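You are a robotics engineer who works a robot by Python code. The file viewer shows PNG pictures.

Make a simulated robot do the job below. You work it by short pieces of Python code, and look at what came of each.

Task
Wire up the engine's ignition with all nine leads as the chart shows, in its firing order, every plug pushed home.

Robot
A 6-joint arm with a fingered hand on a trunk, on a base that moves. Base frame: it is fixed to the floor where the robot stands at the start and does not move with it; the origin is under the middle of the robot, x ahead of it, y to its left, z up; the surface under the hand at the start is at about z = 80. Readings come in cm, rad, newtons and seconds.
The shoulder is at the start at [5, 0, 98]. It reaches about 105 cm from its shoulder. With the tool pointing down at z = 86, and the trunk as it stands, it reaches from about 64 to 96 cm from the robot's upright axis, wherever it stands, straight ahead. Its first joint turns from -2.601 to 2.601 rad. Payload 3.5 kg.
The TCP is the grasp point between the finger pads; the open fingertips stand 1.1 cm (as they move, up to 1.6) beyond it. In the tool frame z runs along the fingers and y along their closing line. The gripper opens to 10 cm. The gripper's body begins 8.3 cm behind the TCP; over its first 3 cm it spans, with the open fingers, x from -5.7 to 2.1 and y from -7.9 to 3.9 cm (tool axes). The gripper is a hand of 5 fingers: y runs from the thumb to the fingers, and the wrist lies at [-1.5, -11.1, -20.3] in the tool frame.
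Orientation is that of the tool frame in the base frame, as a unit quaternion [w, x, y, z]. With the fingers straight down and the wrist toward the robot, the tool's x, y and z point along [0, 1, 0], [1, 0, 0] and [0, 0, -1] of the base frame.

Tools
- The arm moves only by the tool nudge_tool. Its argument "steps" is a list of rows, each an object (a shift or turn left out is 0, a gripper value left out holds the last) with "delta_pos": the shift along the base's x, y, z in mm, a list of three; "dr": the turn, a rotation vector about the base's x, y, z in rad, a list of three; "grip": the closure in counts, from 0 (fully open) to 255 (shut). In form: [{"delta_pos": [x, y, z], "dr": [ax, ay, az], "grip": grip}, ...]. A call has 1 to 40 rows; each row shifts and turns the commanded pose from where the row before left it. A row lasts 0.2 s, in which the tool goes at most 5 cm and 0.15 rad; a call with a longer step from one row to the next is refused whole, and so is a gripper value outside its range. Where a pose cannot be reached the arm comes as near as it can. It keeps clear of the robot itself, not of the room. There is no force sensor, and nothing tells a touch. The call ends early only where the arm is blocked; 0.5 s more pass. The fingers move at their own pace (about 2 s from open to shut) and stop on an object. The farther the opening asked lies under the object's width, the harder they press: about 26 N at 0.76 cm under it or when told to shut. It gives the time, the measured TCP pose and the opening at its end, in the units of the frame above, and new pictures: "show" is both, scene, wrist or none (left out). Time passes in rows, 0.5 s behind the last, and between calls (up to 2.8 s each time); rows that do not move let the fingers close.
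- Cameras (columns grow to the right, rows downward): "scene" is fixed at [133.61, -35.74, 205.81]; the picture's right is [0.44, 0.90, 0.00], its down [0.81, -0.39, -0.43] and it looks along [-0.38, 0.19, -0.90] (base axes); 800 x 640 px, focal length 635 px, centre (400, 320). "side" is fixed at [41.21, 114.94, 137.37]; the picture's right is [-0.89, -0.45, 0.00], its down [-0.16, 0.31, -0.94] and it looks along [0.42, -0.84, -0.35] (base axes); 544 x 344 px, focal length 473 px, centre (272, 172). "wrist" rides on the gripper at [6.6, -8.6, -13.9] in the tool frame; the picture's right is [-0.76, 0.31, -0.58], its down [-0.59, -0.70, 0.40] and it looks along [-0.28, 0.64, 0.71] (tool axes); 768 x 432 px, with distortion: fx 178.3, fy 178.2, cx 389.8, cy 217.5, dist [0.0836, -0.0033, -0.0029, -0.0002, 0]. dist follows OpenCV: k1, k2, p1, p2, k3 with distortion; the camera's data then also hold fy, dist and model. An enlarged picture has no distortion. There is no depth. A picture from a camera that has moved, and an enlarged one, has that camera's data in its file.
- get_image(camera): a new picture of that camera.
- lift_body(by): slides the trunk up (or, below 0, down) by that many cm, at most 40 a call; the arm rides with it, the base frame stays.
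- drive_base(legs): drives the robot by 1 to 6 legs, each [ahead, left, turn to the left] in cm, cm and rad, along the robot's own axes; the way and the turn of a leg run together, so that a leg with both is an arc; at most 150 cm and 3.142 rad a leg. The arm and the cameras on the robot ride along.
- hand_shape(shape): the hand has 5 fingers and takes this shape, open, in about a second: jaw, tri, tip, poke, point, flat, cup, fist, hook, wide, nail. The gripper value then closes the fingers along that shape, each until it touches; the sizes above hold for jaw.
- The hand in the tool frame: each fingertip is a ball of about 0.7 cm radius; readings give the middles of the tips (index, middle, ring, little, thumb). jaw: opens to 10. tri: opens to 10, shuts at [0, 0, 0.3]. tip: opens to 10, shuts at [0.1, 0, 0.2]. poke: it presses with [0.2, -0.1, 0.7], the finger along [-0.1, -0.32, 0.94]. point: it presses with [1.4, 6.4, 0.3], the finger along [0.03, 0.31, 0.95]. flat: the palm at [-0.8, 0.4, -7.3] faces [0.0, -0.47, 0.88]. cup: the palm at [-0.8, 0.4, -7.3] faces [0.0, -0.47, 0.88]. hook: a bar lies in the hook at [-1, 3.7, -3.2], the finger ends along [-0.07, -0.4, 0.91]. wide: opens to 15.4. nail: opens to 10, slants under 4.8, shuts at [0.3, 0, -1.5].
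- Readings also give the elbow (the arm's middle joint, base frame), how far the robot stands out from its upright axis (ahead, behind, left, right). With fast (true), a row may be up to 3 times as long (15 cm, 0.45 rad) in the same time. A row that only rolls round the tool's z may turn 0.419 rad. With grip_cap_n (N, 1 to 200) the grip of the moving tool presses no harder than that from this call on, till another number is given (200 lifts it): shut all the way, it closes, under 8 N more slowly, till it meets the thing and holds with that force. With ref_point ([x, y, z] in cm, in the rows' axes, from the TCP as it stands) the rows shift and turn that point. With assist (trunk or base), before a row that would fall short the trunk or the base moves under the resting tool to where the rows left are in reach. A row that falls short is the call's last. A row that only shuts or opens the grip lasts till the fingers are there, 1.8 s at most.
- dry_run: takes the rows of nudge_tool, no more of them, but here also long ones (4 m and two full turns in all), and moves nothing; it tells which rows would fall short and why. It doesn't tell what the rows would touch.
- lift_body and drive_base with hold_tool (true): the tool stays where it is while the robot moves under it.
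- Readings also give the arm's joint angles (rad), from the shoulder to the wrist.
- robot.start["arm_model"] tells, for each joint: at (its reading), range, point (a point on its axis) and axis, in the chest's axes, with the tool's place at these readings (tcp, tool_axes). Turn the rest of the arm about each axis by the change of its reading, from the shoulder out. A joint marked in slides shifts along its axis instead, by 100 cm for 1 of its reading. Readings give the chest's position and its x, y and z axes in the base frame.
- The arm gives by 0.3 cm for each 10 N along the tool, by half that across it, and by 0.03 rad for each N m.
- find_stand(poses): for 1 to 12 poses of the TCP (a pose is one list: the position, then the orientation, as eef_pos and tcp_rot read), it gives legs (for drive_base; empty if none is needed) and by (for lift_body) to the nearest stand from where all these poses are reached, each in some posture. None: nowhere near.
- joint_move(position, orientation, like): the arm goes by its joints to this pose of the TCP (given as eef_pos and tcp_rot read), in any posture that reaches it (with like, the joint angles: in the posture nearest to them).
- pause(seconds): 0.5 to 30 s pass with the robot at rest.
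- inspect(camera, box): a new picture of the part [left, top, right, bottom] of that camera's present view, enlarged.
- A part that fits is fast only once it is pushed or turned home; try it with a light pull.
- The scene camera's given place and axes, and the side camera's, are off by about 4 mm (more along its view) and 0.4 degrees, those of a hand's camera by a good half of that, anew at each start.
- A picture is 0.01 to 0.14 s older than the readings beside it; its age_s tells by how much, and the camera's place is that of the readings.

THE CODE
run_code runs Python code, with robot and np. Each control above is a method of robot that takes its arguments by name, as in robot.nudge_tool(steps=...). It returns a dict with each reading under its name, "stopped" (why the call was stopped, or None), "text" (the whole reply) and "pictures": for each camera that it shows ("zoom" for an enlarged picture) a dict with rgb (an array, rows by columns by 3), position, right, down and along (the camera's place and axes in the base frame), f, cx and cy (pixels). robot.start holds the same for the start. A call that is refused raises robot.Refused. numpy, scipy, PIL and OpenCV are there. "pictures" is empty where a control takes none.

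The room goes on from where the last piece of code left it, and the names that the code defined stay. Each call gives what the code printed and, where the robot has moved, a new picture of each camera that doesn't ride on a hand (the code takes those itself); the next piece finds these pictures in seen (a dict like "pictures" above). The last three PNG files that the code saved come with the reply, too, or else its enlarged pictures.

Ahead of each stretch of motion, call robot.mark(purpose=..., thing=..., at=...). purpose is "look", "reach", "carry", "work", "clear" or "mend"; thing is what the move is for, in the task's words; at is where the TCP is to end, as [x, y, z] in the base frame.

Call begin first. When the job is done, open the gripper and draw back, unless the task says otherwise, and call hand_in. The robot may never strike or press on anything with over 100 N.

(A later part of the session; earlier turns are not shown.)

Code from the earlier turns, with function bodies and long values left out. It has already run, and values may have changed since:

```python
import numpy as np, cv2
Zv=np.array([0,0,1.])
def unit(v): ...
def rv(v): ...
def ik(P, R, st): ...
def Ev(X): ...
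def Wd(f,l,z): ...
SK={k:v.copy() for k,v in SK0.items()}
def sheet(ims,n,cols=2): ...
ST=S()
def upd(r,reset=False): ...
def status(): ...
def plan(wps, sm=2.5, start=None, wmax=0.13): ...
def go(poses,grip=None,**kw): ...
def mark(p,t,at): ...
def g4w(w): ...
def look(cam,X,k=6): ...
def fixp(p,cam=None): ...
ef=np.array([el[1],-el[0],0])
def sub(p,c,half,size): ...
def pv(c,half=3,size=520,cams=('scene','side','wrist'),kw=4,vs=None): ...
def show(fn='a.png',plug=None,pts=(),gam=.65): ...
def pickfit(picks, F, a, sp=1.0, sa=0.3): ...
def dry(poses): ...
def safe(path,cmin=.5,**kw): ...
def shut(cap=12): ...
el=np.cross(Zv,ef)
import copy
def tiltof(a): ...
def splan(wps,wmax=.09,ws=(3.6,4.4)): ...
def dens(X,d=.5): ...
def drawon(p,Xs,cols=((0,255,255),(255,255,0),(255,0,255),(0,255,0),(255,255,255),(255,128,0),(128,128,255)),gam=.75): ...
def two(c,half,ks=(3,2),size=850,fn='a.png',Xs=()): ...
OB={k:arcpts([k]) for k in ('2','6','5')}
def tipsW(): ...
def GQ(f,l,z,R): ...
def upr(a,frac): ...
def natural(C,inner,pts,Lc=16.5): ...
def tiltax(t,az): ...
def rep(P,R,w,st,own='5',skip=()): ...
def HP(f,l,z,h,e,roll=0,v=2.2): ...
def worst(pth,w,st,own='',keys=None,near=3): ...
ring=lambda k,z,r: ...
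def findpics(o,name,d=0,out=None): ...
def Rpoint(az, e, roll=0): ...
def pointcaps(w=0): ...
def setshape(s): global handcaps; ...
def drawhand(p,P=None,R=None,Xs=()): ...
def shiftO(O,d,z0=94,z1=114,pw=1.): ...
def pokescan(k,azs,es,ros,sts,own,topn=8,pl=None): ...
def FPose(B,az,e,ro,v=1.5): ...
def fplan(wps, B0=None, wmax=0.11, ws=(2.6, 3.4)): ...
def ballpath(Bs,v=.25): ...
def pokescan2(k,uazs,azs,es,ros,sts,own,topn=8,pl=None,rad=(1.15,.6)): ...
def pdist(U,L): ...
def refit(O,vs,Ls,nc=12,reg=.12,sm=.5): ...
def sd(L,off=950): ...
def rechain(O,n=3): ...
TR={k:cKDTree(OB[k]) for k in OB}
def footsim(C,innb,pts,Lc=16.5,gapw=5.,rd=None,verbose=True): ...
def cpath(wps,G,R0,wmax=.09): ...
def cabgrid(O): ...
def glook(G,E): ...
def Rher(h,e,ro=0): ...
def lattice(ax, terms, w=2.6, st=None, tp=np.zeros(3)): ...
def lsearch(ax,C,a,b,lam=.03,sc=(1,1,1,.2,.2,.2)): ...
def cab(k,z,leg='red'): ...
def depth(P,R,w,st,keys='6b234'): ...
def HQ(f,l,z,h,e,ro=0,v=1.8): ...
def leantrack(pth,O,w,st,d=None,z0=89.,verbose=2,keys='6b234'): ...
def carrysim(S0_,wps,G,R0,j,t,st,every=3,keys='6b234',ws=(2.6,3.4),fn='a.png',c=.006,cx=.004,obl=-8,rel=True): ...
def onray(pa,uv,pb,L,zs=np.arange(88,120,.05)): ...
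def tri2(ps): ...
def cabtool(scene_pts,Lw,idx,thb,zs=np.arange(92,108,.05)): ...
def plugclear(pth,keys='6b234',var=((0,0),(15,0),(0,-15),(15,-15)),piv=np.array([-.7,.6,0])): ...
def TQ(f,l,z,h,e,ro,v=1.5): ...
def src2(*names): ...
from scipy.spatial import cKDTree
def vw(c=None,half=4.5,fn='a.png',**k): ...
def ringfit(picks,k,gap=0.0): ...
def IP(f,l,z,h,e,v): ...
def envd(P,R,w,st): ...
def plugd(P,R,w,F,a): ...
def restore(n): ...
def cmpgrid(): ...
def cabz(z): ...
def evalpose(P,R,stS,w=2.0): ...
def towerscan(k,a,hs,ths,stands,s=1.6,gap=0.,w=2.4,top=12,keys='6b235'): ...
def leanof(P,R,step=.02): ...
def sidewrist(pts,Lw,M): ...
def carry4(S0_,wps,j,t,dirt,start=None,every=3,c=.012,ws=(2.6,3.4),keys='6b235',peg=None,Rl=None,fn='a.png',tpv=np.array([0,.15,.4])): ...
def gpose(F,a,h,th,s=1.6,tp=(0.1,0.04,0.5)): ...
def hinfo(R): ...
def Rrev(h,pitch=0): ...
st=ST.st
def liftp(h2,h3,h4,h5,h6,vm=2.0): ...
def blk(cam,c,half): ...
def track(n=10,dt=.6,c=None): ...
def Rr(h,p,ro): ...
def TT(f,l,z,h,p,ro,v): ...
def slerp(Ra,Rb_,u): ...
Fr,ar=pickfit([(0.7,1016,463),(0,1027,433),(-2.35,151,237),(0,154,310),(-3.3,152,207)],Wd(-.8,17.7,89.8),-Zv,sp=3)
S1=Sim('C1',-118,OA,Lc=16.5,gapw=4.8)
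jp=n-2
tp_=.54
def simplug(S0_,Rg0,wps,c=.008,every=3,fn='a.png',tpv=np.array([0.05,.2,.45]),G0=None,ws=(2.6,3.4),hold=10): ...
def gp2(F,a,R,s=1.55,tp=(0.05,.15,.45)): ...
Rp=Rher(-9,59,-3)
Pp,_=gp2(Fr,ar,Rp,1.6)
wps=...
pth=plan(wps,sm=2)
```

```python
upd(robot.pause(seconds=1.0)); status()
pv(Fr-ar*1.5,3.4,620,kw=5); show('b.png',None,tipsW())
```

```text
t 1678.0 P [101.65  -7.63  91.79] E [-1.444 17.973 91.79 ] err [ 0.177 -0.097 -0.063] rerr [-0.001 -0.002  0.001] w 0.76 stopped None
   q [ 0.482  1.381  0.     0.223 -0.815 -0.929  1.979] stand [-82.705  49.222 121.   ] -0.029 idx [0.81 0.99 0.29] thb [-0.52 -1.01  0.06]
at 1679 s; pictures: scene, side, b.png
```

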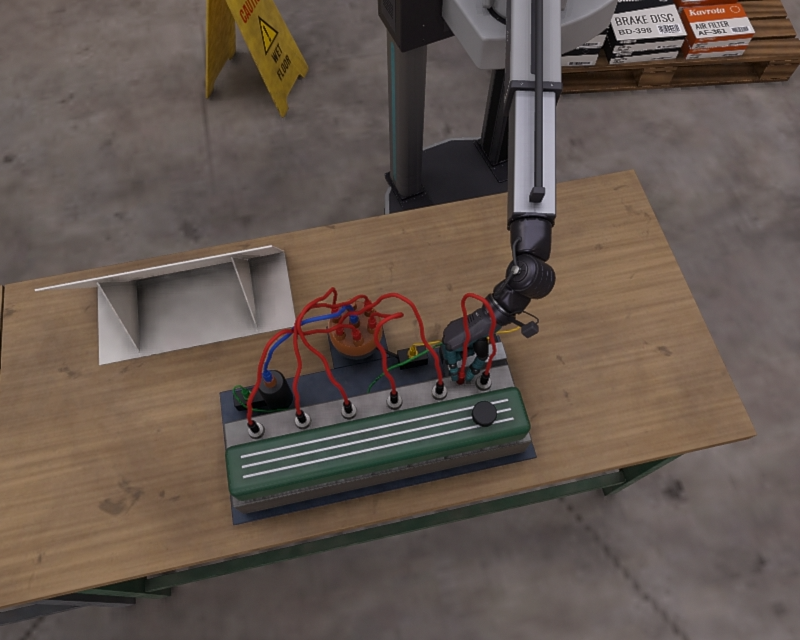

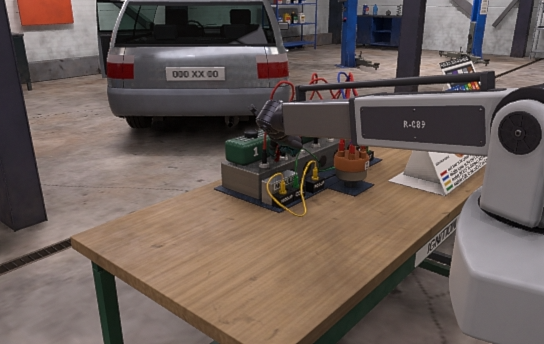

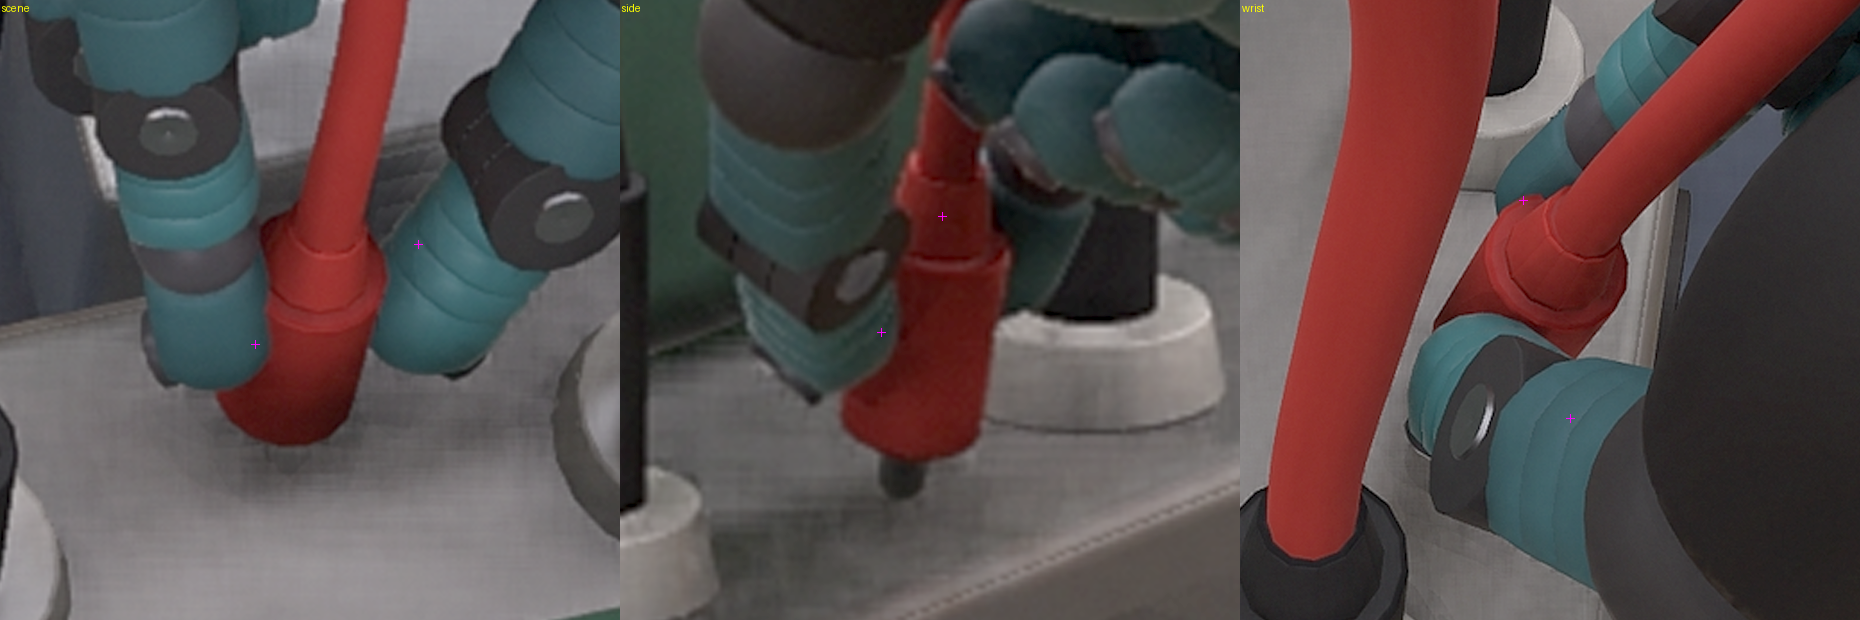

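```python
r=robot.nudge_tool(steps=[{},{}],grip_cap_n=9); upd(r); print(ST.tips[[0,4]].round(2).tolist(),ST.w)
ims=[]
for i in range(3):
    r=robot.pause(seconds=.5); upd(r); print(r['time_s'],ST.tips[[0,4]].round(2).tolist(),ST.w)
    c_=Fr-ar*1.5; ims.append(drawon(sub(fixp(look('scene',c_,6)),c_,3,450),[]))
sheet(ims,'a.png',3)
pv(Fr-ar*1.5,3.4,620,kw=5); show('b.png',None,tipsW())
```

```text
[[0.17, 1.1, 0.34], [-0.3, -1.29, 0.29]] 0.89
1680.0 [[0.14, 1.17, 0.24], [-0.3, -1.29, 0.29]] 0.9
1680.5 [[0.14, 1.17, 0.24], [-0.3, -1.29, 0.29]] 0.9
1681.1 [[0.14, 1.17, 0.24], [-0.3, -1.29, 0.29]] 0.9
at 1681 s; pictures: scene, side, a.png, b.png
```

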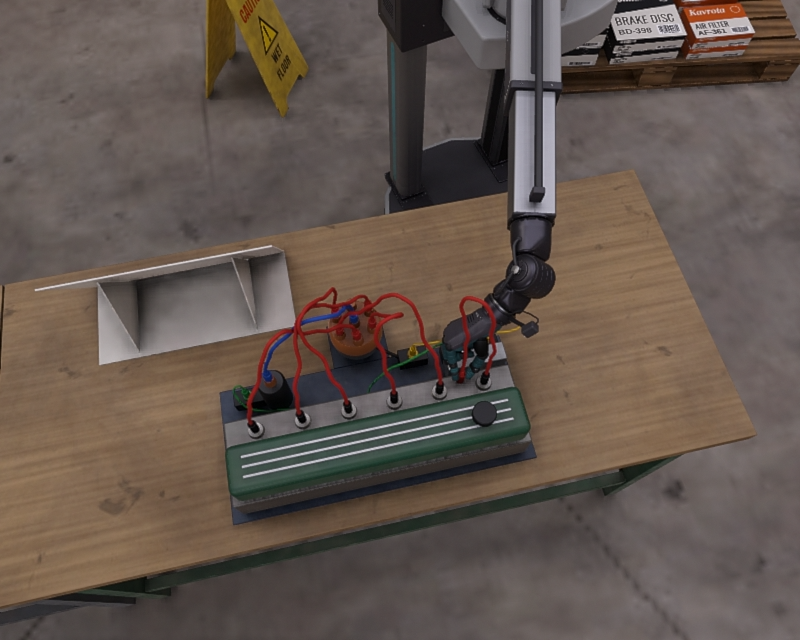

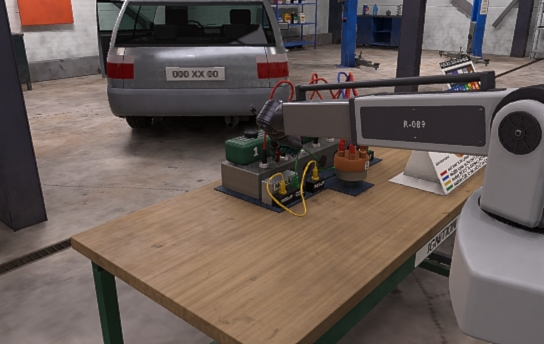

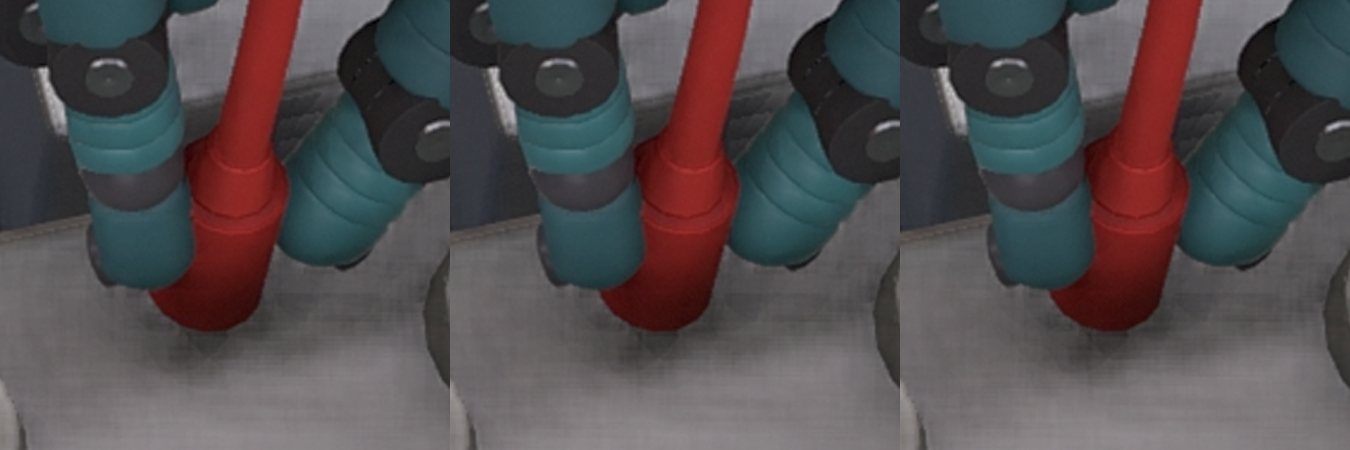

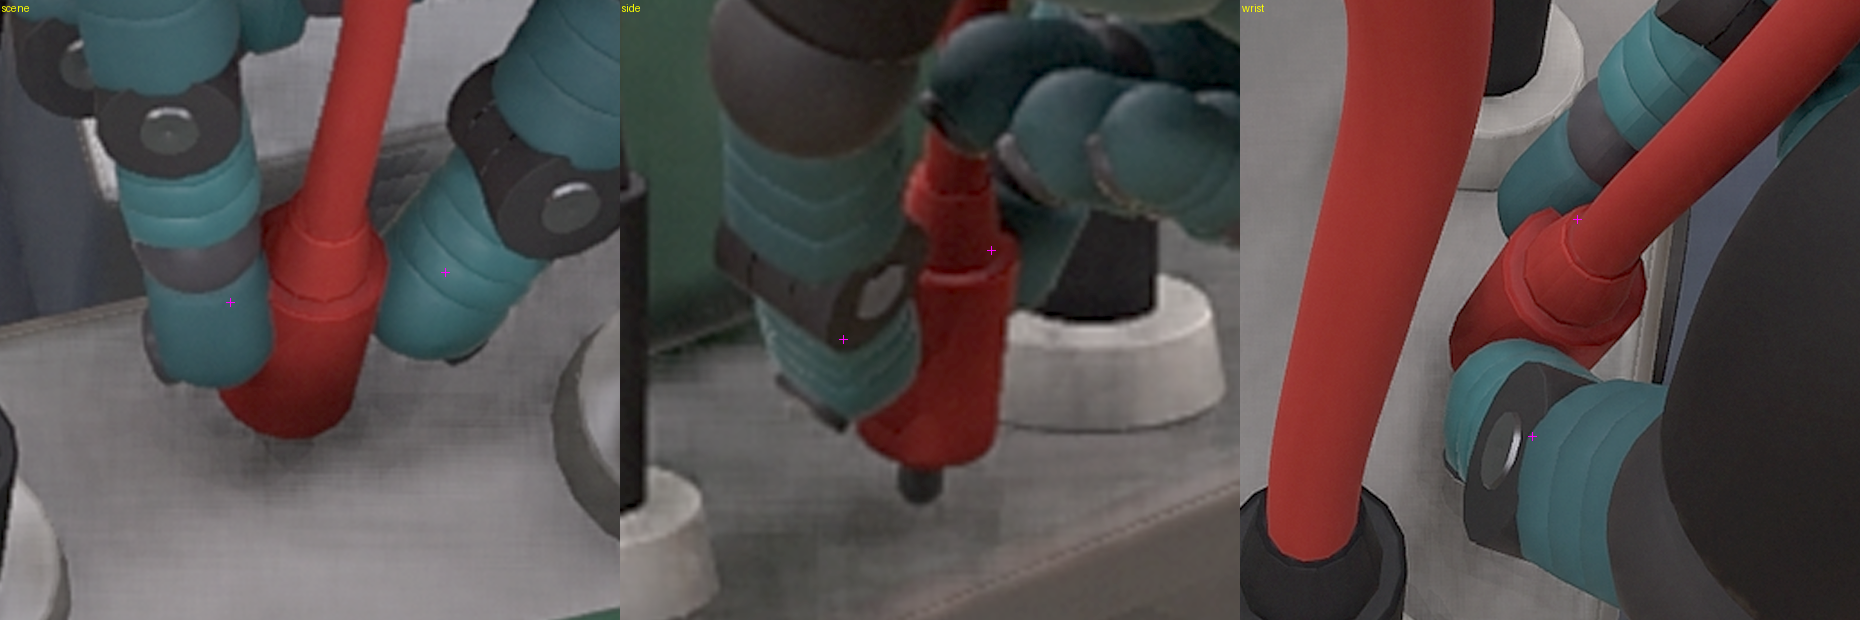

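```python
Fr2,ar2=pickfit([(-2.35,320,258),(0,287,374),(0.7,920,484),(0,927,440),(-2.35,947,254),(-2.35,1574,277),(-3.3,338,232)],Fr,ar,sp=1)
at=ST.Rc.T@ar2; print(Ev(Fr2),tiltof(ar2),'axis in tool',at.round(2),'th %.0f'%np.degrees(np.arctan2(at[2],-at[0])))
for s in (1.2,1.6,2.0): print(s,(ST.Rc.T@(Fr2-ar2*s-ST.Pc)).round(2))
show('b.png',(Fr2,ar2,'red'))
```

```text
resid [0.09, 0.01, 0.08, 0.05, 0.1, 0.06, 0.13]
[[-1.299 17.572 89.756]] [ 9.3 -6.3] axis in tool [-0.36  0.03  0.93] th 69
1.2 [-0.31  0.25  0.9 ]
1.6 [-0.17  0.23  0.53]
2.0 [-0.03  0.22  0.15]
at 1681 s; pictures: b.png
```

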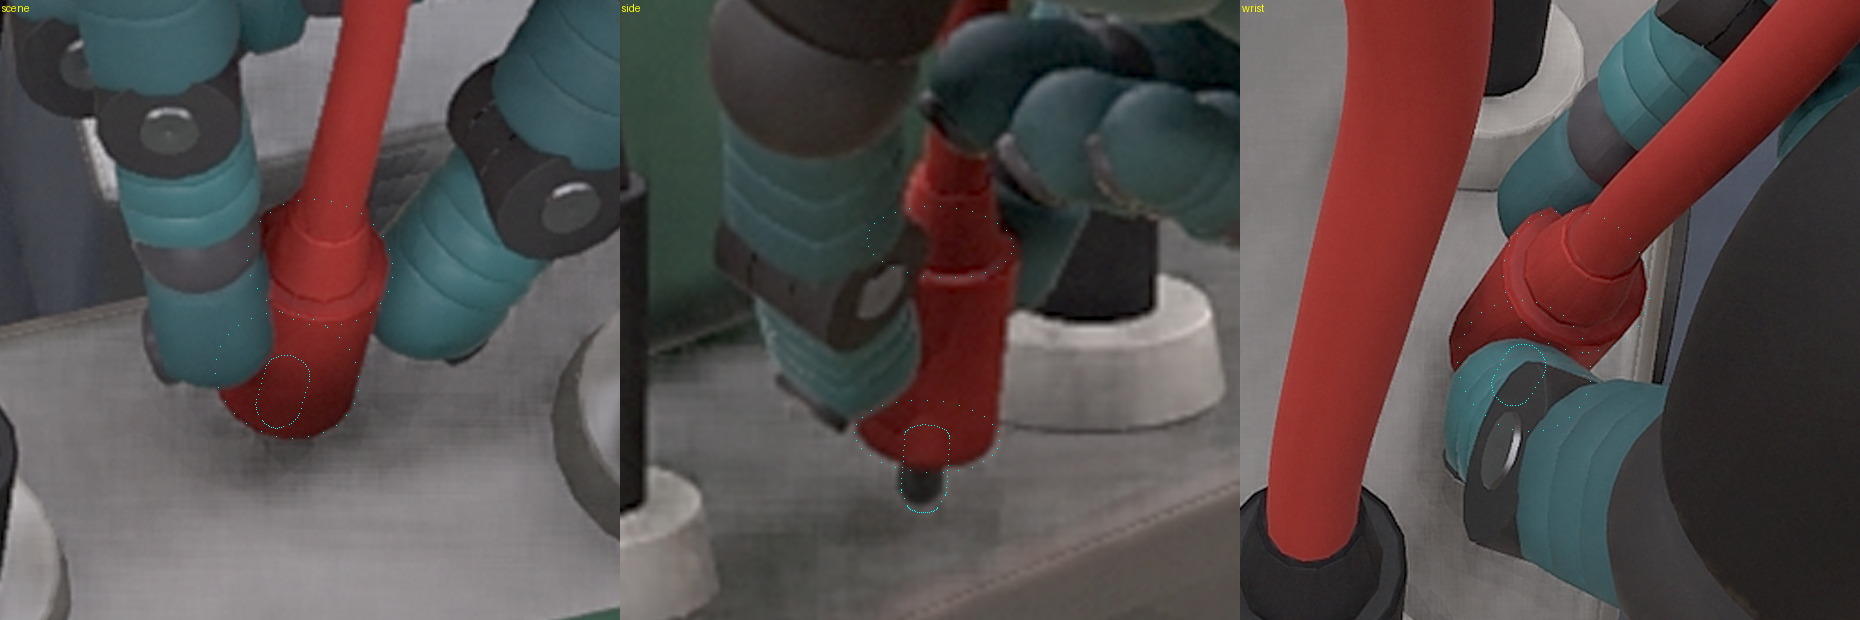

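```python
ST.t='red'; ST.Ft=ST.Rc.T@(Fr2-ST.Pc); ST.at=ST.Rc.T@ar2
S2=copy.deepcopy(S1)
for u in range(3): S2.step(tip=Fr2+ar2*.95,it=20)
# put the simulated plug on the measured axis
a_s=S2.Rs[jp][:,0]; ax=np.cross(a_s,ar2); Rw=rv(unit(ax)*np.arcsin(np.linalg.norm(ax)))@S2.Rs[jp]
Gp=Fr2-ar2*1.55
for u in range(4): S2.step(Gp,jp,Rw,2e4*np.eye(3),t=tp_)
print(*S2.info()); tpv=ST.Rc.T@(Gp-ST.Pc)
wps=[HQ(-2.6,17.9,96.5,-16,63,-2,1.5),HQ(-8,17.5,100.5,-42,68,0,2.2),HQ(-17,13,101,-54,68,0,2.4),HQ(-23,5.5,99.5,-48,67,0,2.0),HQ(-22.6,1.2,97.8,-38,67,0,1.4),TQ(-20.9,0,93.9,-33,66,0,.9)]
Se,pth=simplug(S2,ST.Rc,wps,tpv=tpv,every=2,hold=6)
```

```text
tip [-1.1 17.5 88.8] tilt 11 az 147 top [ -6.  19. 115.] 
 0 [-2. 18. 92.] M [80. 30. 30.] F [  9.  -2. -13.] th  69 tip [-1.1 17.5 88.8] tilt 11 az 149 top [ -6.  19. 115.]  | hand ((0.1, 'lit'), 'g') own 0.4
 2 [-2. 18. 92.] M [70. 30. 20.] F [ 10.  -2. -16.] th  69 tip [-1.2 17.5 89.1] tilt 11 az 148 top [ -5.  20. 115.]  | hand ((0.4, 'lit'), 'g') own 0.5
 4 [-2. 18. 94.] M [ -0.  -0. -10.] F [ 15.  -0. -32.] th  69 tip [-1.6 17.4 90.5] tilt 10 az 144 top [ -4.  22. 116.]  | hand ((1.3, 'rng'), 'g') own 0.8
 6 [-3. 18. 96.] M [-100.  -40.  -60.] F [ 24.  -6. -50.] th  69 tip [-2.6 17.4 92.8] tilt 8 az 134 top [  0.  26. 117.]  | hand ((3.3, 'mid'), 'g') own 0.2
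 8 [-4. 18. 98.] M [-170.  -80.  -90.] F [ 25.  -9. -55.] th  69 tip [-4.3 17.3 94.7] tilt 6 az 120 top [  2.  27. 117.]  | hand ((4.1, 'idx'), 'g') own 0.3
10 [-6. 18. 99.] M [-240. -110. -130.] F [ 24.  -7. -55.] th  69 tip [-6.5 17.2 96.2] tilt 4 az 97 top [  3.  26. 117.]  | hand ((4.4, 'idx'), 'g') own 0.0
12 [ -9.  17. 100.] M [-310. -120. -170.] F [ 20.   0. -53.] th  69 tip [-9.4 16.4 97.2] tilt 3 az 62 top [  2.  25. 117.]  | hand ((5.5, 'idx'), 'g') own 0.2
14 [-13.  15. 101.] M [-390. -100. -210.] F [ 17.  11. -51.] th  68 tip [-13.2  14.7  97.7] tilt 3 az 42 top [ -2.  23. 118.]  | hand ((6.6, 'thb'), 'g') own 0.3
16 [-17.  13. 101.] M [-470.  -70. -240.] F [ 16.  21. -49.] th  68 tip [-16.9  12.5  97.7] tilt 3 az 36 top [ -5.  21. 117.]  | hand ((7.3, 'cam'), '2') own 0.9
18 [-19.  10. 100.] M [-540.  -60. -270.] F [ 15.  31. -47.] th  68 tip [-19.6   9.7  97.3] tilt 3 az 39 top [ -7.  20. 117.]  | hand ((5.6, 'idx'), '5') own 0.8
20 [-22.   7. 100.] M [-610.  -60. -290.] F [ 14.  41. -46.] th  68 tip [-21.8   6.8  96.7] tilt 4 az 44 top [-10.  19. 115.]  | hand ((4.4, 'idx'), '5') own 0.7
22 [-23.   4.  99.] M [-670.  -70. -310.] F [ 12.  50. -45.] th  67 tip [-22.9   4.1  95.9] tilt 4 az 47 top [-11.  17. 114.]  | hand ((3.0, 'thb'), '5') own 0.7
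24 [-22.   2.  98.] M [-690. -100. -320.] F [ 10.  55. -44.] th  67 tip [-22.7   1.8  95. ] tilt 4 az 50 top [-11.  15. 114.]  | hand ((2.0, 'thb'), '5') own 0.8
26 [-22.   1.  97.] M [-680. -120. -320.] F [  8.  56. -43.] th  67 tip [-21.8   0.5  94.3] tilt 4 az 55 top [-11.  14. 113.]  | hand ((1.1, 'thb'), '5') own 1.0
28 [-21.   0.  97.] M [-670. -130. -310.] F [  7.  55. -42.] th  66 tip [-21.1   0.1  93.9] tilt 4 az 57 top [-11.  14. 113.]  | hand ((0.5, 'thb'), '5') own 1.1
30 [-21.   0.  97.] M [-660. -130. -320.] F [  7.  55. -42.] th  66 tip [-21.1   0.   93.9] tilt 4 az 52 top [-11.  13. 113.]  | hand ((0.5, 'thb'), '5') own 1.1
32 [-21.   0.  97.] M [-660. -130. -320.] F [  7.  55. -42.] th  66 tip [-21.1   0.   93.9] tilt 4 az 46 top [-11.  13. 113.]  | hand ((0.5, 'thb'), '5') own 1.2
34 [-21.   0.  97.] M [-660. -130. -330.] F [  8.  55. -42.] th  65 tip [-21.1   0.   93.9] tilt 4 az 40 top [-11.  13. 113.]  | hand ((0.5, 'thb'), '5') own 1.2
36 [-21.   0.  97.] M [-650. -130. -330.] F [  8.  55. -42.] th  65 tip [-21.1   0.1  93.9] tilt 4 az 34 top [-11.  13. 113.]  | hand ((0.5, 'thb'), '5') own 1.2
at 1681 s; pictures: a.png
```

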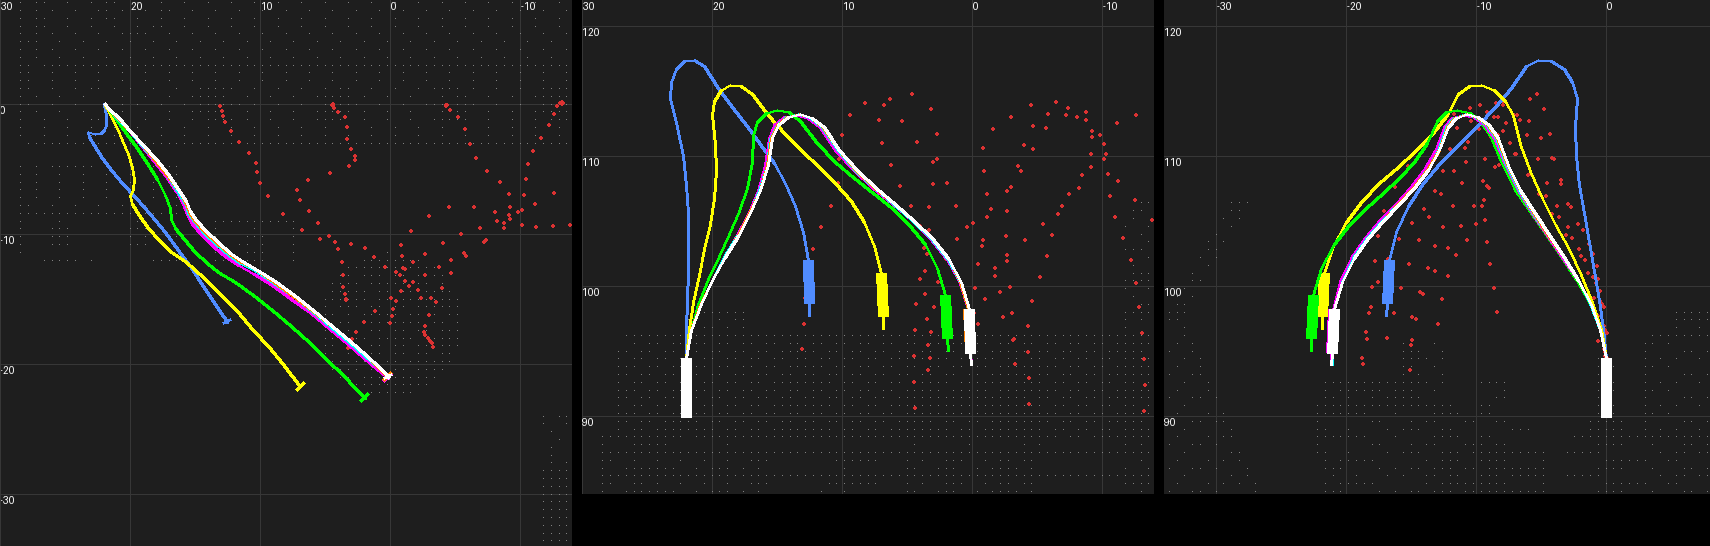

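```python
wps=[HQ(-2.6,17.9,96.3,-14,62,-2,1.4),HQ(-8,17.3,100,-38,66,0,2.2),HQ(-17,13,100.5,-52,68,2,2.4),HQ(-23,5.5,99.3,-46,67,4,2.0),HQ(-22.8,1.0,97.8,-36,67,5,1.4),TQ(-20.9,0,93.9,-30,67,5,.9)]
pth=splan(wps,ws=(2.6,3.4)); print(worst(pth,1.3,st,keys=list('6b2345g')))
assert safe(pth,0,w=1.3)
mark('carry','red plug of lead 1 to tower 1',pth[-1][0]); go(pth)
Fm=ST.Pc+ST.Rc@ST.Ft; am=ST.Rc@ST.at
pv(SK['T1']+Zv*2.6,3.6,620,kw=5); show('b.png',(Fm,am,'red'),[SK['T1']])
```

```text
{'6': (6.2, 'thb', 28), 'b': (2.6, 'thb', 28), '2': (3.0, 'idx', 0), '3': (4.4, 'thb', 28), '4': (2.7, 'idx', 27), '5': (0.8, 'thb', 27), 'g': (0.2, 'lit', 0)}
rows 29 clear (0.19, 'pT5', 'thb', 28) qmargin (np.float64(0.448), 14, array([ 0.56,  1.54,  0.  ,  0.2 , -0.71, -1.56,  2.23])) jump 0.08 qend [ 0.82  1.49  0.    0.17 -0.59 -1.14  1.79]
   self 6.68
t 1687.1 P [ 78.44 -20.44  96.93] E [-21.012   0.087  96.93 ] err [-0.013 -0.021 -0.085] rerr [-0.001 -0.002 -0.006] w 0.79 stopped None
   q [ 0.815  1.492  0.     0.175 -0.593 -1.14   1.798] stand [-82.744  49.172 121.   ] -0.029 idx [0.14 1.17 0.24] thb [-0.51 -1.31  0.31]
at 1687 s; pictures: scene, side, b.png
```

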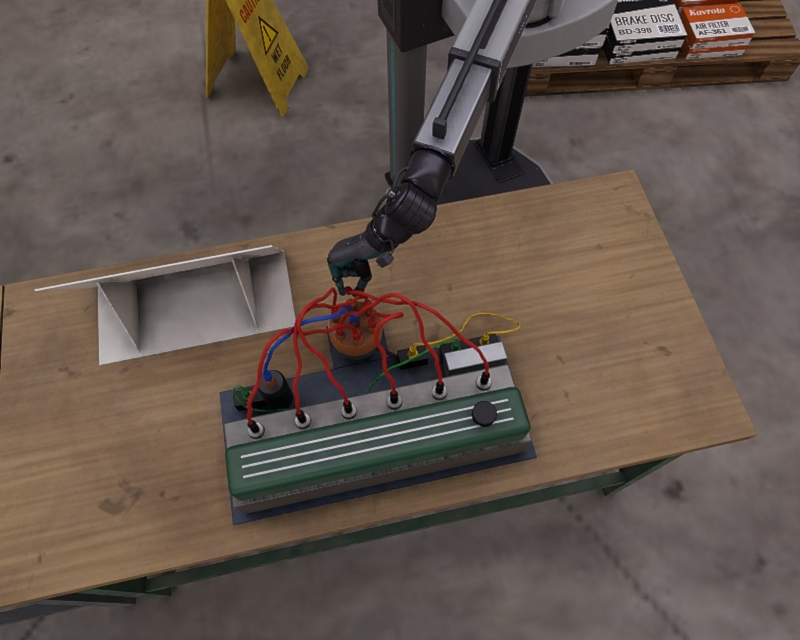

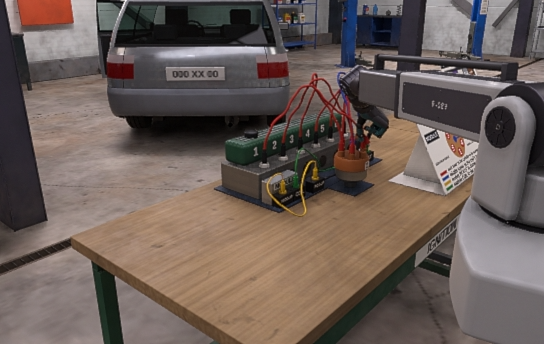

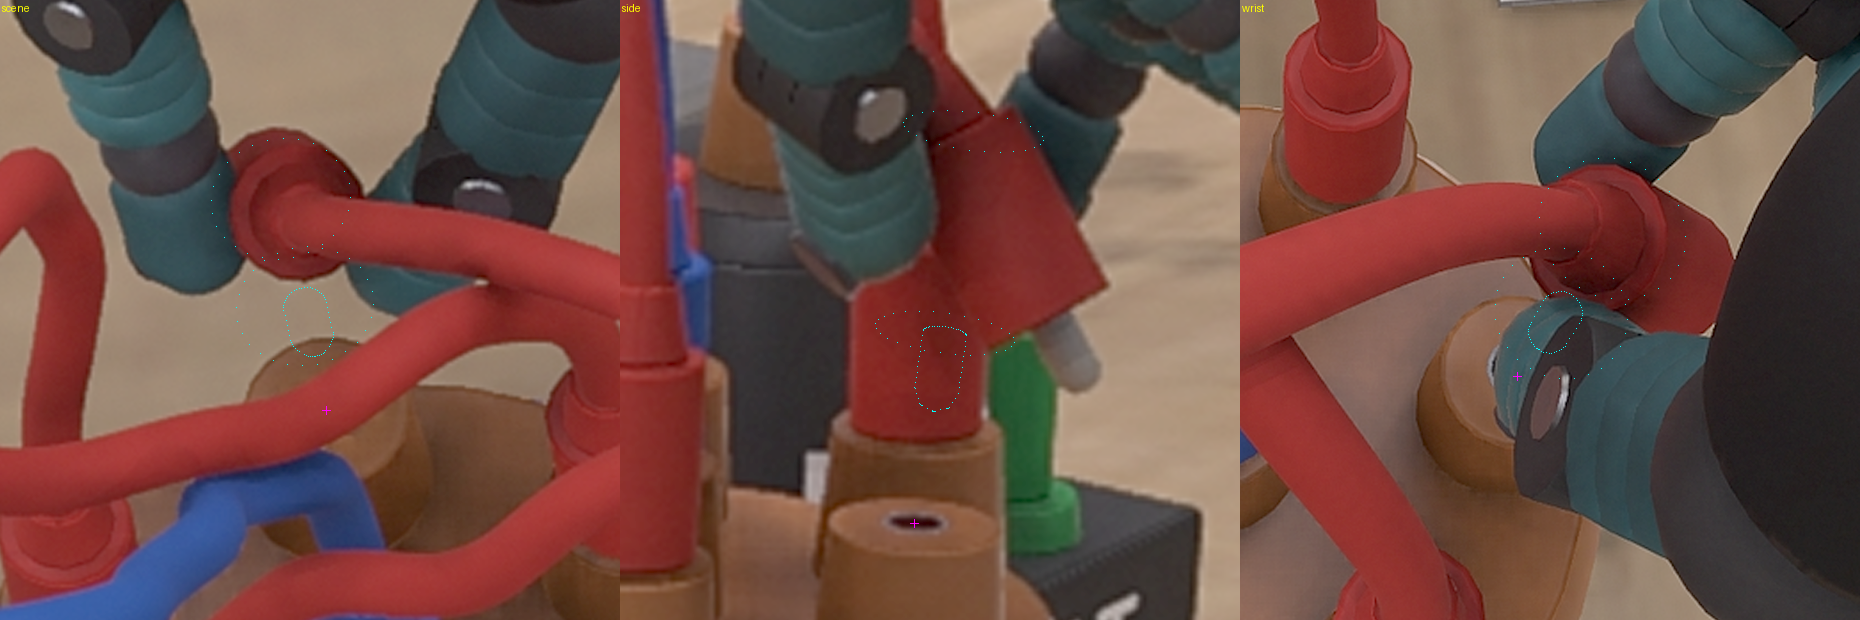

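```python
Fr3,ar3=pickfit([(-2.35,293,213),(0,298,192),(0.7,1080,370),(0,1046,321),(-2.35,953,142),(-2.35,1598,236),(0,1668,266)],Fm-ef*1,unit(am-ef*.5),sp=2,sa=1)
at=ST.Rc.T@ar3; print(Ev(Fr3),Ev(Fr3+ar3*.7),tiltof(ar3),'tilt %.0f az %.0f'%(np.degrees(np.arccos(-ar3[2])),np.degrees(np.arctan2(-ar3@el,-ar3@ef))),'axis in tool',at.round(2),'th %.0f'%np.degrees(np.arctan2(at[2],-at[0])))
for s in (1.2,1.6,2.0): print(s,(ST.Rc.T@(Fr3-ar3*s-ST.Pc)).round(2))
show('b.png',(Fr3,ar3,'red'),tipsW())
v=two(Wd(-10,10,103),16,(2.5,1.7),900,'a.png',[dens(Se.X)[::3]])
```

```text
resid [0.02, 0.22, 0.06, 0.04, 0.06, 0.05, 0.21]
[[-22.256  -0.068  95.27 ]] [[-22.653  -0.089  94.694]] [-34.6  -1.7] tilt 35 az 3 axis in tool [-0.75  0.38  0.54] th 36
1.2 [-0.67  0.47  0.5 ]
1.6 [-0.37  0.32  0.28]
2.0 [-0.07  0.17  0.06]
at 1687 s; pictures: b.png, a.png
```

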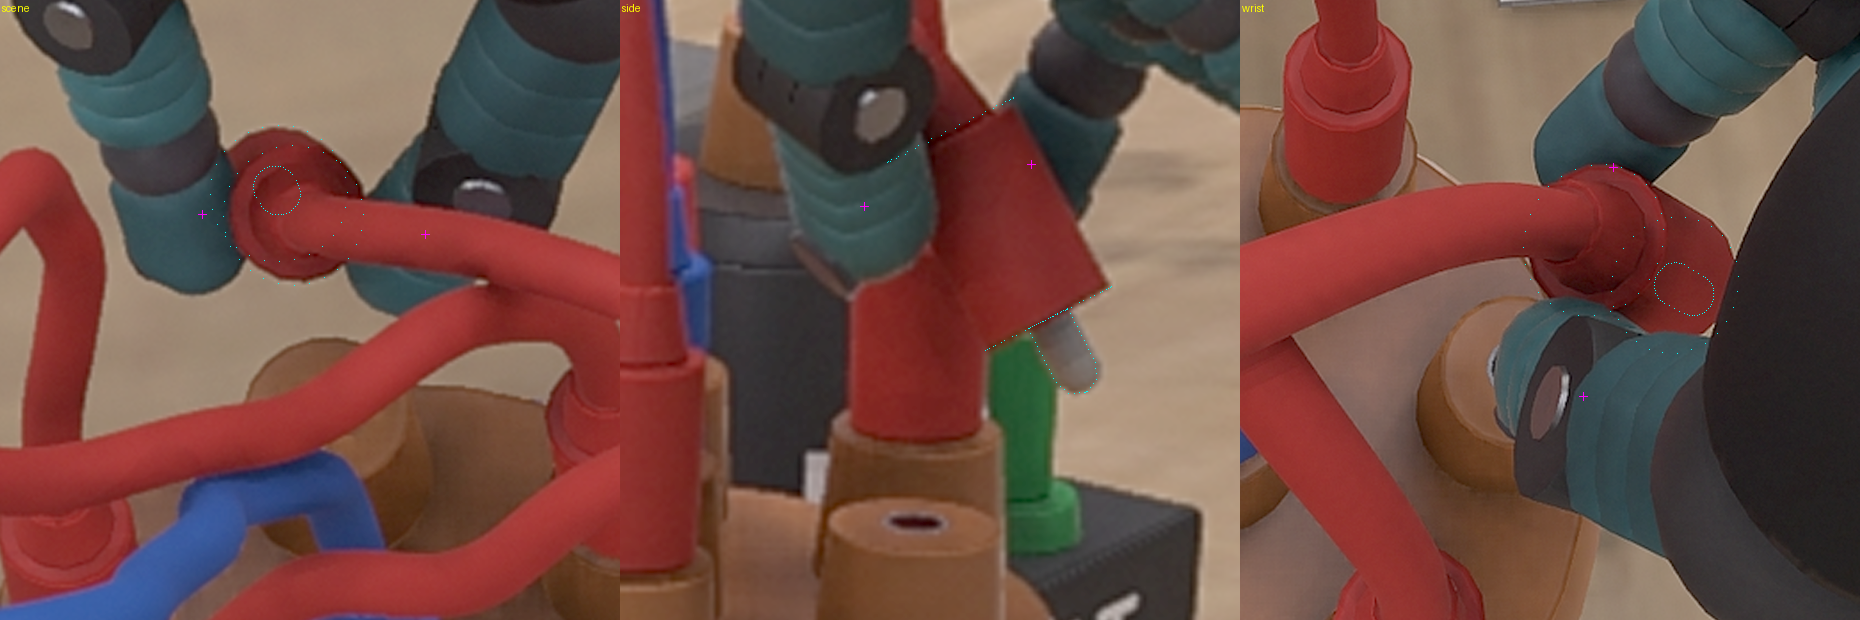

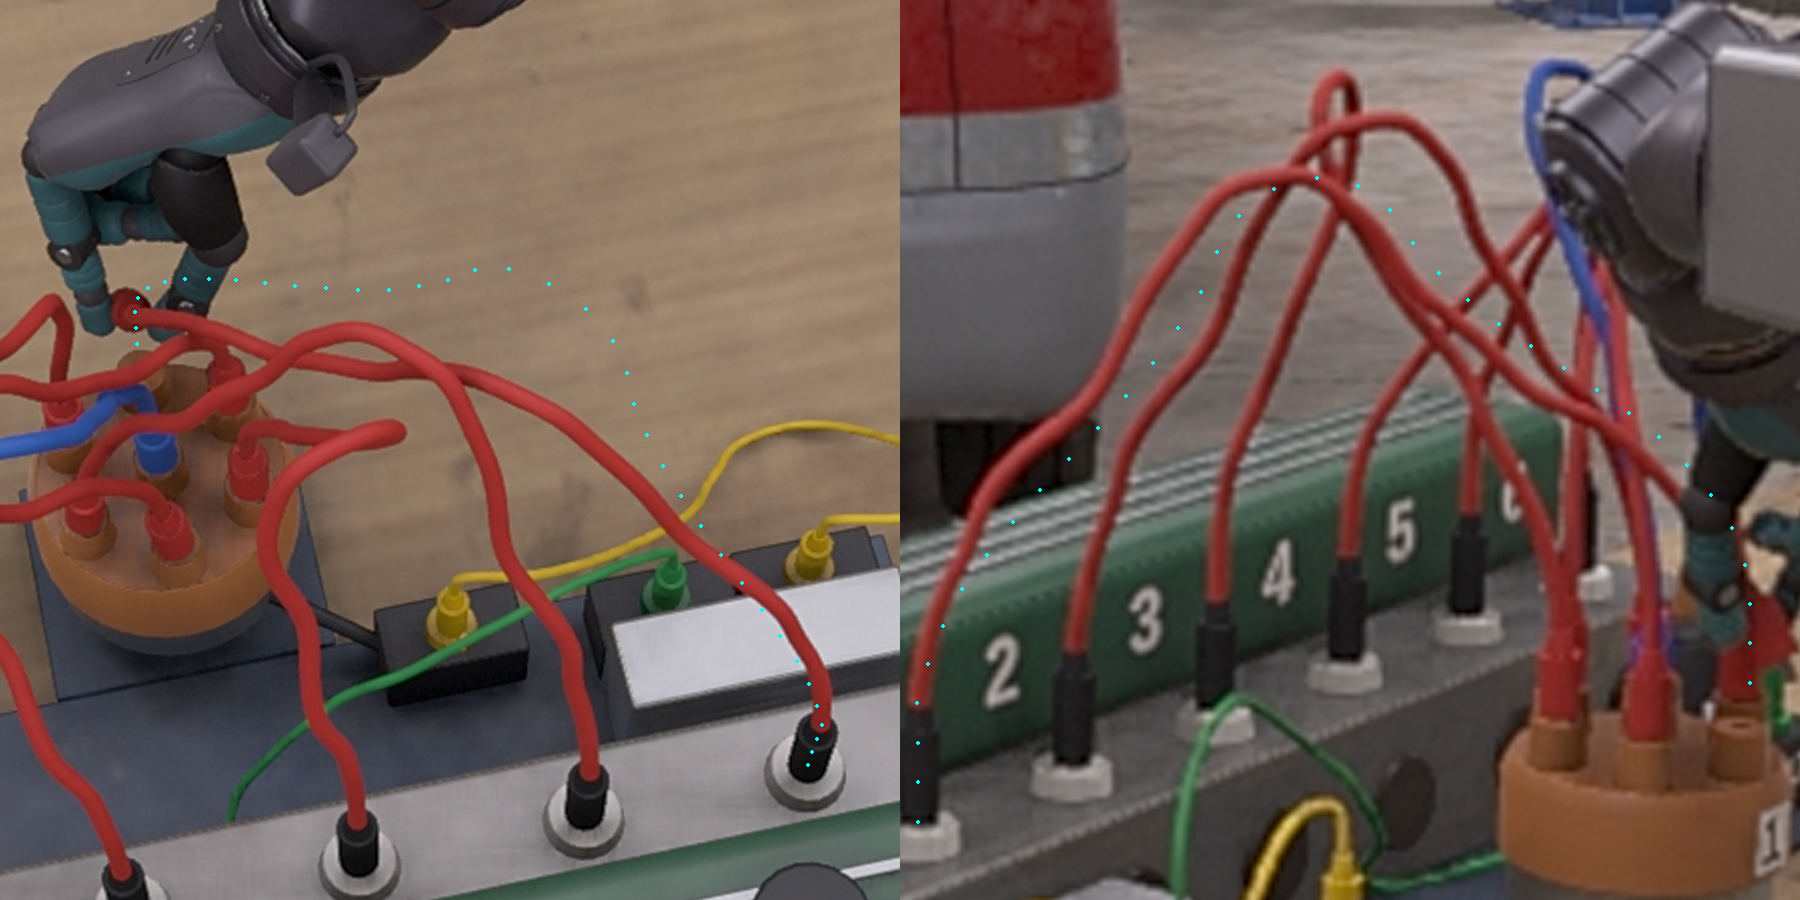

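```python
O1=dens(Se.X); s_=np.r_[0,np.cumsum(np.linalg.norm(np.diff(O1,axis=0),axis=1))]; O1=O1+np.outer(np.clip((s_-(s_[-1]-6))/6,0,1),Fr3+ar3*.95-O1[-1])
sp_=[(808,770),(820,720),(818,670),(780,605),(715,550),(660,500),(560,415),(465,372),(400,368),(300,360),(210,330),(135,312)]
ss_=[(918,825),(920,710),(935,620),(985,490),(1080,410),(1130,320),(1220,200),(1290,175),(1345,205),(1420,290),(1480,340),(1540,395),(1620,435),(1680,495),(1725,550),(1750,610),(1785,680)]
O1=refit(O1,v,[sp_,sd(ss_,900)],reg=.05); O1=refit(O1,v,[sp_,sd(ss_,900)],reg=.05)
print(Ev(O1[::6]).round(1))
j=np.argmin(np.linalg.norm(O1-(Fr3-ar3*3.6),axis=1)); OB['1']=O1; TR['1']=cKDTree(dens(O1)); OB['1c']=O1[:j]; TR['1c']=cKDTree(dens(O1[:j]))
sheet([drawon(p,[O1[::2],OB['5'][::3]]) for p in v],'a.png',2)
print('1 to 5',TR['5'].query(O1[:j])[0].min(),Ev(O1[TR['5'].query(O1[:j])[0].argmin()]),'1 to 2',TR['2'].query(O1)[0].min())
for h in (-40,-50,-60):
  for e in (55,65):
    for ro in (8,15):
      R_=Rher(h,e,ro); o=[]
      for z in (3.6,2.3,1.85):
          P_=SK['T1']+Zv*z-R_@np.array([-.15,.15,.2]); o.append((plugd(P_,R_,1.2,SK['T5'],-Zv)[0],worst([(P_,R_)],1.2,st,keys=['5'])['5'][0]))
      print(h,e,ro,o,{k:x[:2] for k,x in worst([(P_+Zv*1.7,R_)],1.2,st,keys=['1c','2','3','b']).items()},ik(P_,R_,st)[0][3:].round(2))
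```

```text
[[  0.   22.   89.9]
 [ -0.   21.9  92.9]
 [ -0.3  21.8  96. ]
 [ -0.9  21.3  98.9]
 [ -1.6  20.4 101.7]
 [ -2.9  18.8 103.7]
 [ -4.1  17.1 105.7]
 [ -4.7  15.6 108.2]
 [ -5.6  13.9 110.5]
 [ -6.9  12.  112.2]
 [ -8.5  10.  112.1]
 [-10.    8.6 110.1]
 [-11.5   7.2 108. ]
 [-13.    5.6 106.2]
 [-14.7   4.1 104.5]
 [-16.7   2.4 102.9]
 [-18.5   1.1 100.9]
 [-20.2   0.4  98.4]
 [-21.8   0.2  95.7]]
1 to 5 0.5479998225219024 [[-17.017   2.183 102.571]] 1 to 2 1.5735816074585032
-40 55 8 [(0.74, 0.4), (-0.16, 0.2), (-0.43, 0.2)] {'1c': (1.0, 'thb'), '2': (4.8, 'thb'), '3': (3.8, 'thb'), 'b': (1.8, 'thb')} [ 0.16 -0.69 -1.05  2.17]
-40 55 15 [(0.95, 0.6), (0.19, 0.4), (-0.11, 0.4)] {'1c': (0.7, 'thb'), '2': (4.7, 'thb'), '3': (4.1, 'thb'), 'b': (1.9, 'thb')} [ 0.16 -0.55 -1.02  2.12]
-40 65 8 [(0.76, 0.3), (-0.07, 0.2), (-0.36, 0.1)] {'1c': (0.8, 'thb'), '2': (4.2, 'cam'), '3': (3.7, 'thb'), 'b': (1.8, 'thb')} [ 0.19 -0.6  -1.19  2.  ]
-40 65 15 [(0.93, 0.5), (0.29, 0.4), (-0.03, 0.4)] {'1c': (0.5, 'thb'), '2': (4.7, 'thb'), '3': (4.0, 'thb'), 'b': (1.9, 'thb')} [ 0.19 -0.47 -1.17  1.95]
-50 55 8 [(0.83, 0.1), (-0.17, -0.0), (-0.44, -0.1)] {'1c': (0.8, 'thb'), '2': (4.5, 'thb'), '3': (3.5, 'thb'), 'b': (1.6, 'thb')} [ 0.18 -0.74 -1.18  2.34]
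-50 55 15 [(1.03, 0.4), (0.17, 0.3), (-0.14, 0.2)] {'1c': (0.5, 'thb'), '2': (4.5, 'thb'), '3': (3.8, 'thb'), 'b': (1.7, 'thb')} [ 0.18 -0.62 -1.13  2.31]
-50 65 8 [(0.88, 0.1), (-0.01, -0.1), (-0.28, -0.2)] {'1c': (0.7, 'thb'), '2': (3.4, 'cam'), '3': (3.5, 'thb'), 'b': (1.6, 'thb')} [ 0.21 -0.63 -1.31  2.16]
-50 65 15 [(1.07, 0.4), (0.33, 0.3), (0.02, 0.2)] {'1c': (0.4, 'thb'), '2': (4.5, 'thb'), '3': (3.8, 'thb'), 'b': (1.7, 'thb')} [ 0.2  -0.51 -1.26  2.14]
-60 55 8 [(1.0, -0.2), (-0.03, -0.4), (-0.24, -0.5)] {'1c': (0.7, 'thb'), '2': (4.0, 'cam'), '3': (3.3, 'thb'), 'b': (1.4, 'thb')} [ 0.21 -0.76 -1.32  2.48]
-60 55 15 [(1.18, 0.2), (0.26, 0.0), (-0.02, -0.1)] {'1c': (0.4, 'thb'), '2': (4.3, 'thb'), '3': (3.6, 'thb'), 'b': (1.5, 'thb')} [ 0.19 -0.65 -1.25  2.48]
-60 65 8 [(1.06, -0.2), (0.18, -0.5), (-0.02, -0.6)] {'1c': (0.6, 'thb'), '2': (2.8, 'cam'), '3': (3.3, 'thb'), 'b': (1.4, 'thb')} [ 0.23 -0.65 -1.42  2.32]
-60 65 15 [(1.23, 0.3), (0.47, 0.0), (0.2, -0.1)] {'1c': (0.2, 'thb'), '2': (4.3, 'thb'), '3': (3.6, 'thb'), 'b': (1.5, 'thb')} [ 0.22 -0.54 -1.36  2.31]
at 1687 s; pictures: a.png
```

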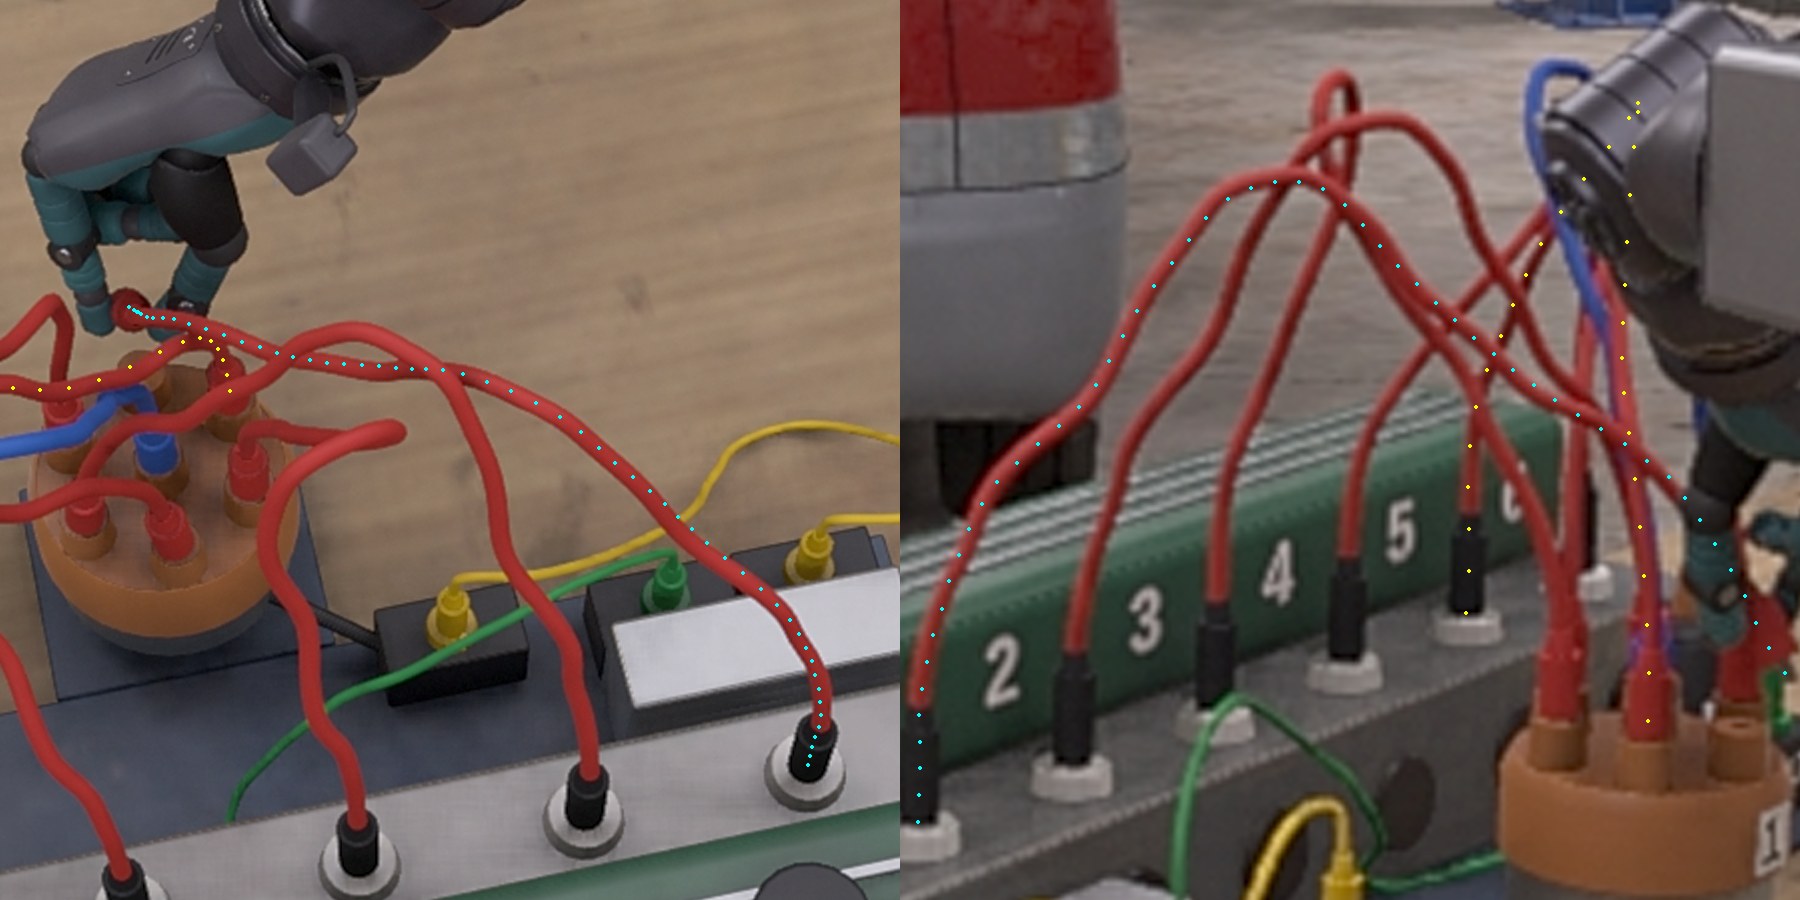

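```python
tpn=np.array([-.15,.18,.15]); G=ST.Pc+ST.Rc@tpn; print(Ev(G))
Rn=Rher(-56,61,13); Gn=Wd(-21.3,-0.1,96.9)
pth=splan([(Gn-Rn@tpn,Rn,.5)],wmax=.075,ws=(2.6,)); print(len(pth),worst(pth,1.2,st,keys=['5','2','3','b','4']))
assert dry(pth); go(pth); upd(robot.pause(seconds=1))
pv(SK['T1']+Zv*2.6,3.6,620,kw=5); show('b.png',None,[SK['T1']]+tipsW())
```

```text
[[-21.153   0.01   96.803]]
10 {'5': (0.7, 'thb', 3), '2': (4.7, 'thb', 9), '3': (4.3, 'thb', 9), 'b': (2.2, 'thb', 7), '4': (2.7, 'idx', 0)}
t 1689.4 P [ 78.3  -20.69  97.12] E [-21.089  -0.189  97.12 ] err [ 0.042 -0.126 -0.019] rerr [0.    0.002 0.002] w 0.73 stopped None
   q [ 0.791  1.499  0.     0.197 -0.6   -1.318  2.285] stand [-82.735  49.174 121.   ] -0.029 idx [0.1  1.01 0.16] thb [-0.51 -1.31  0.31]
at 1690 s; pictures: scene, side, b.png
```

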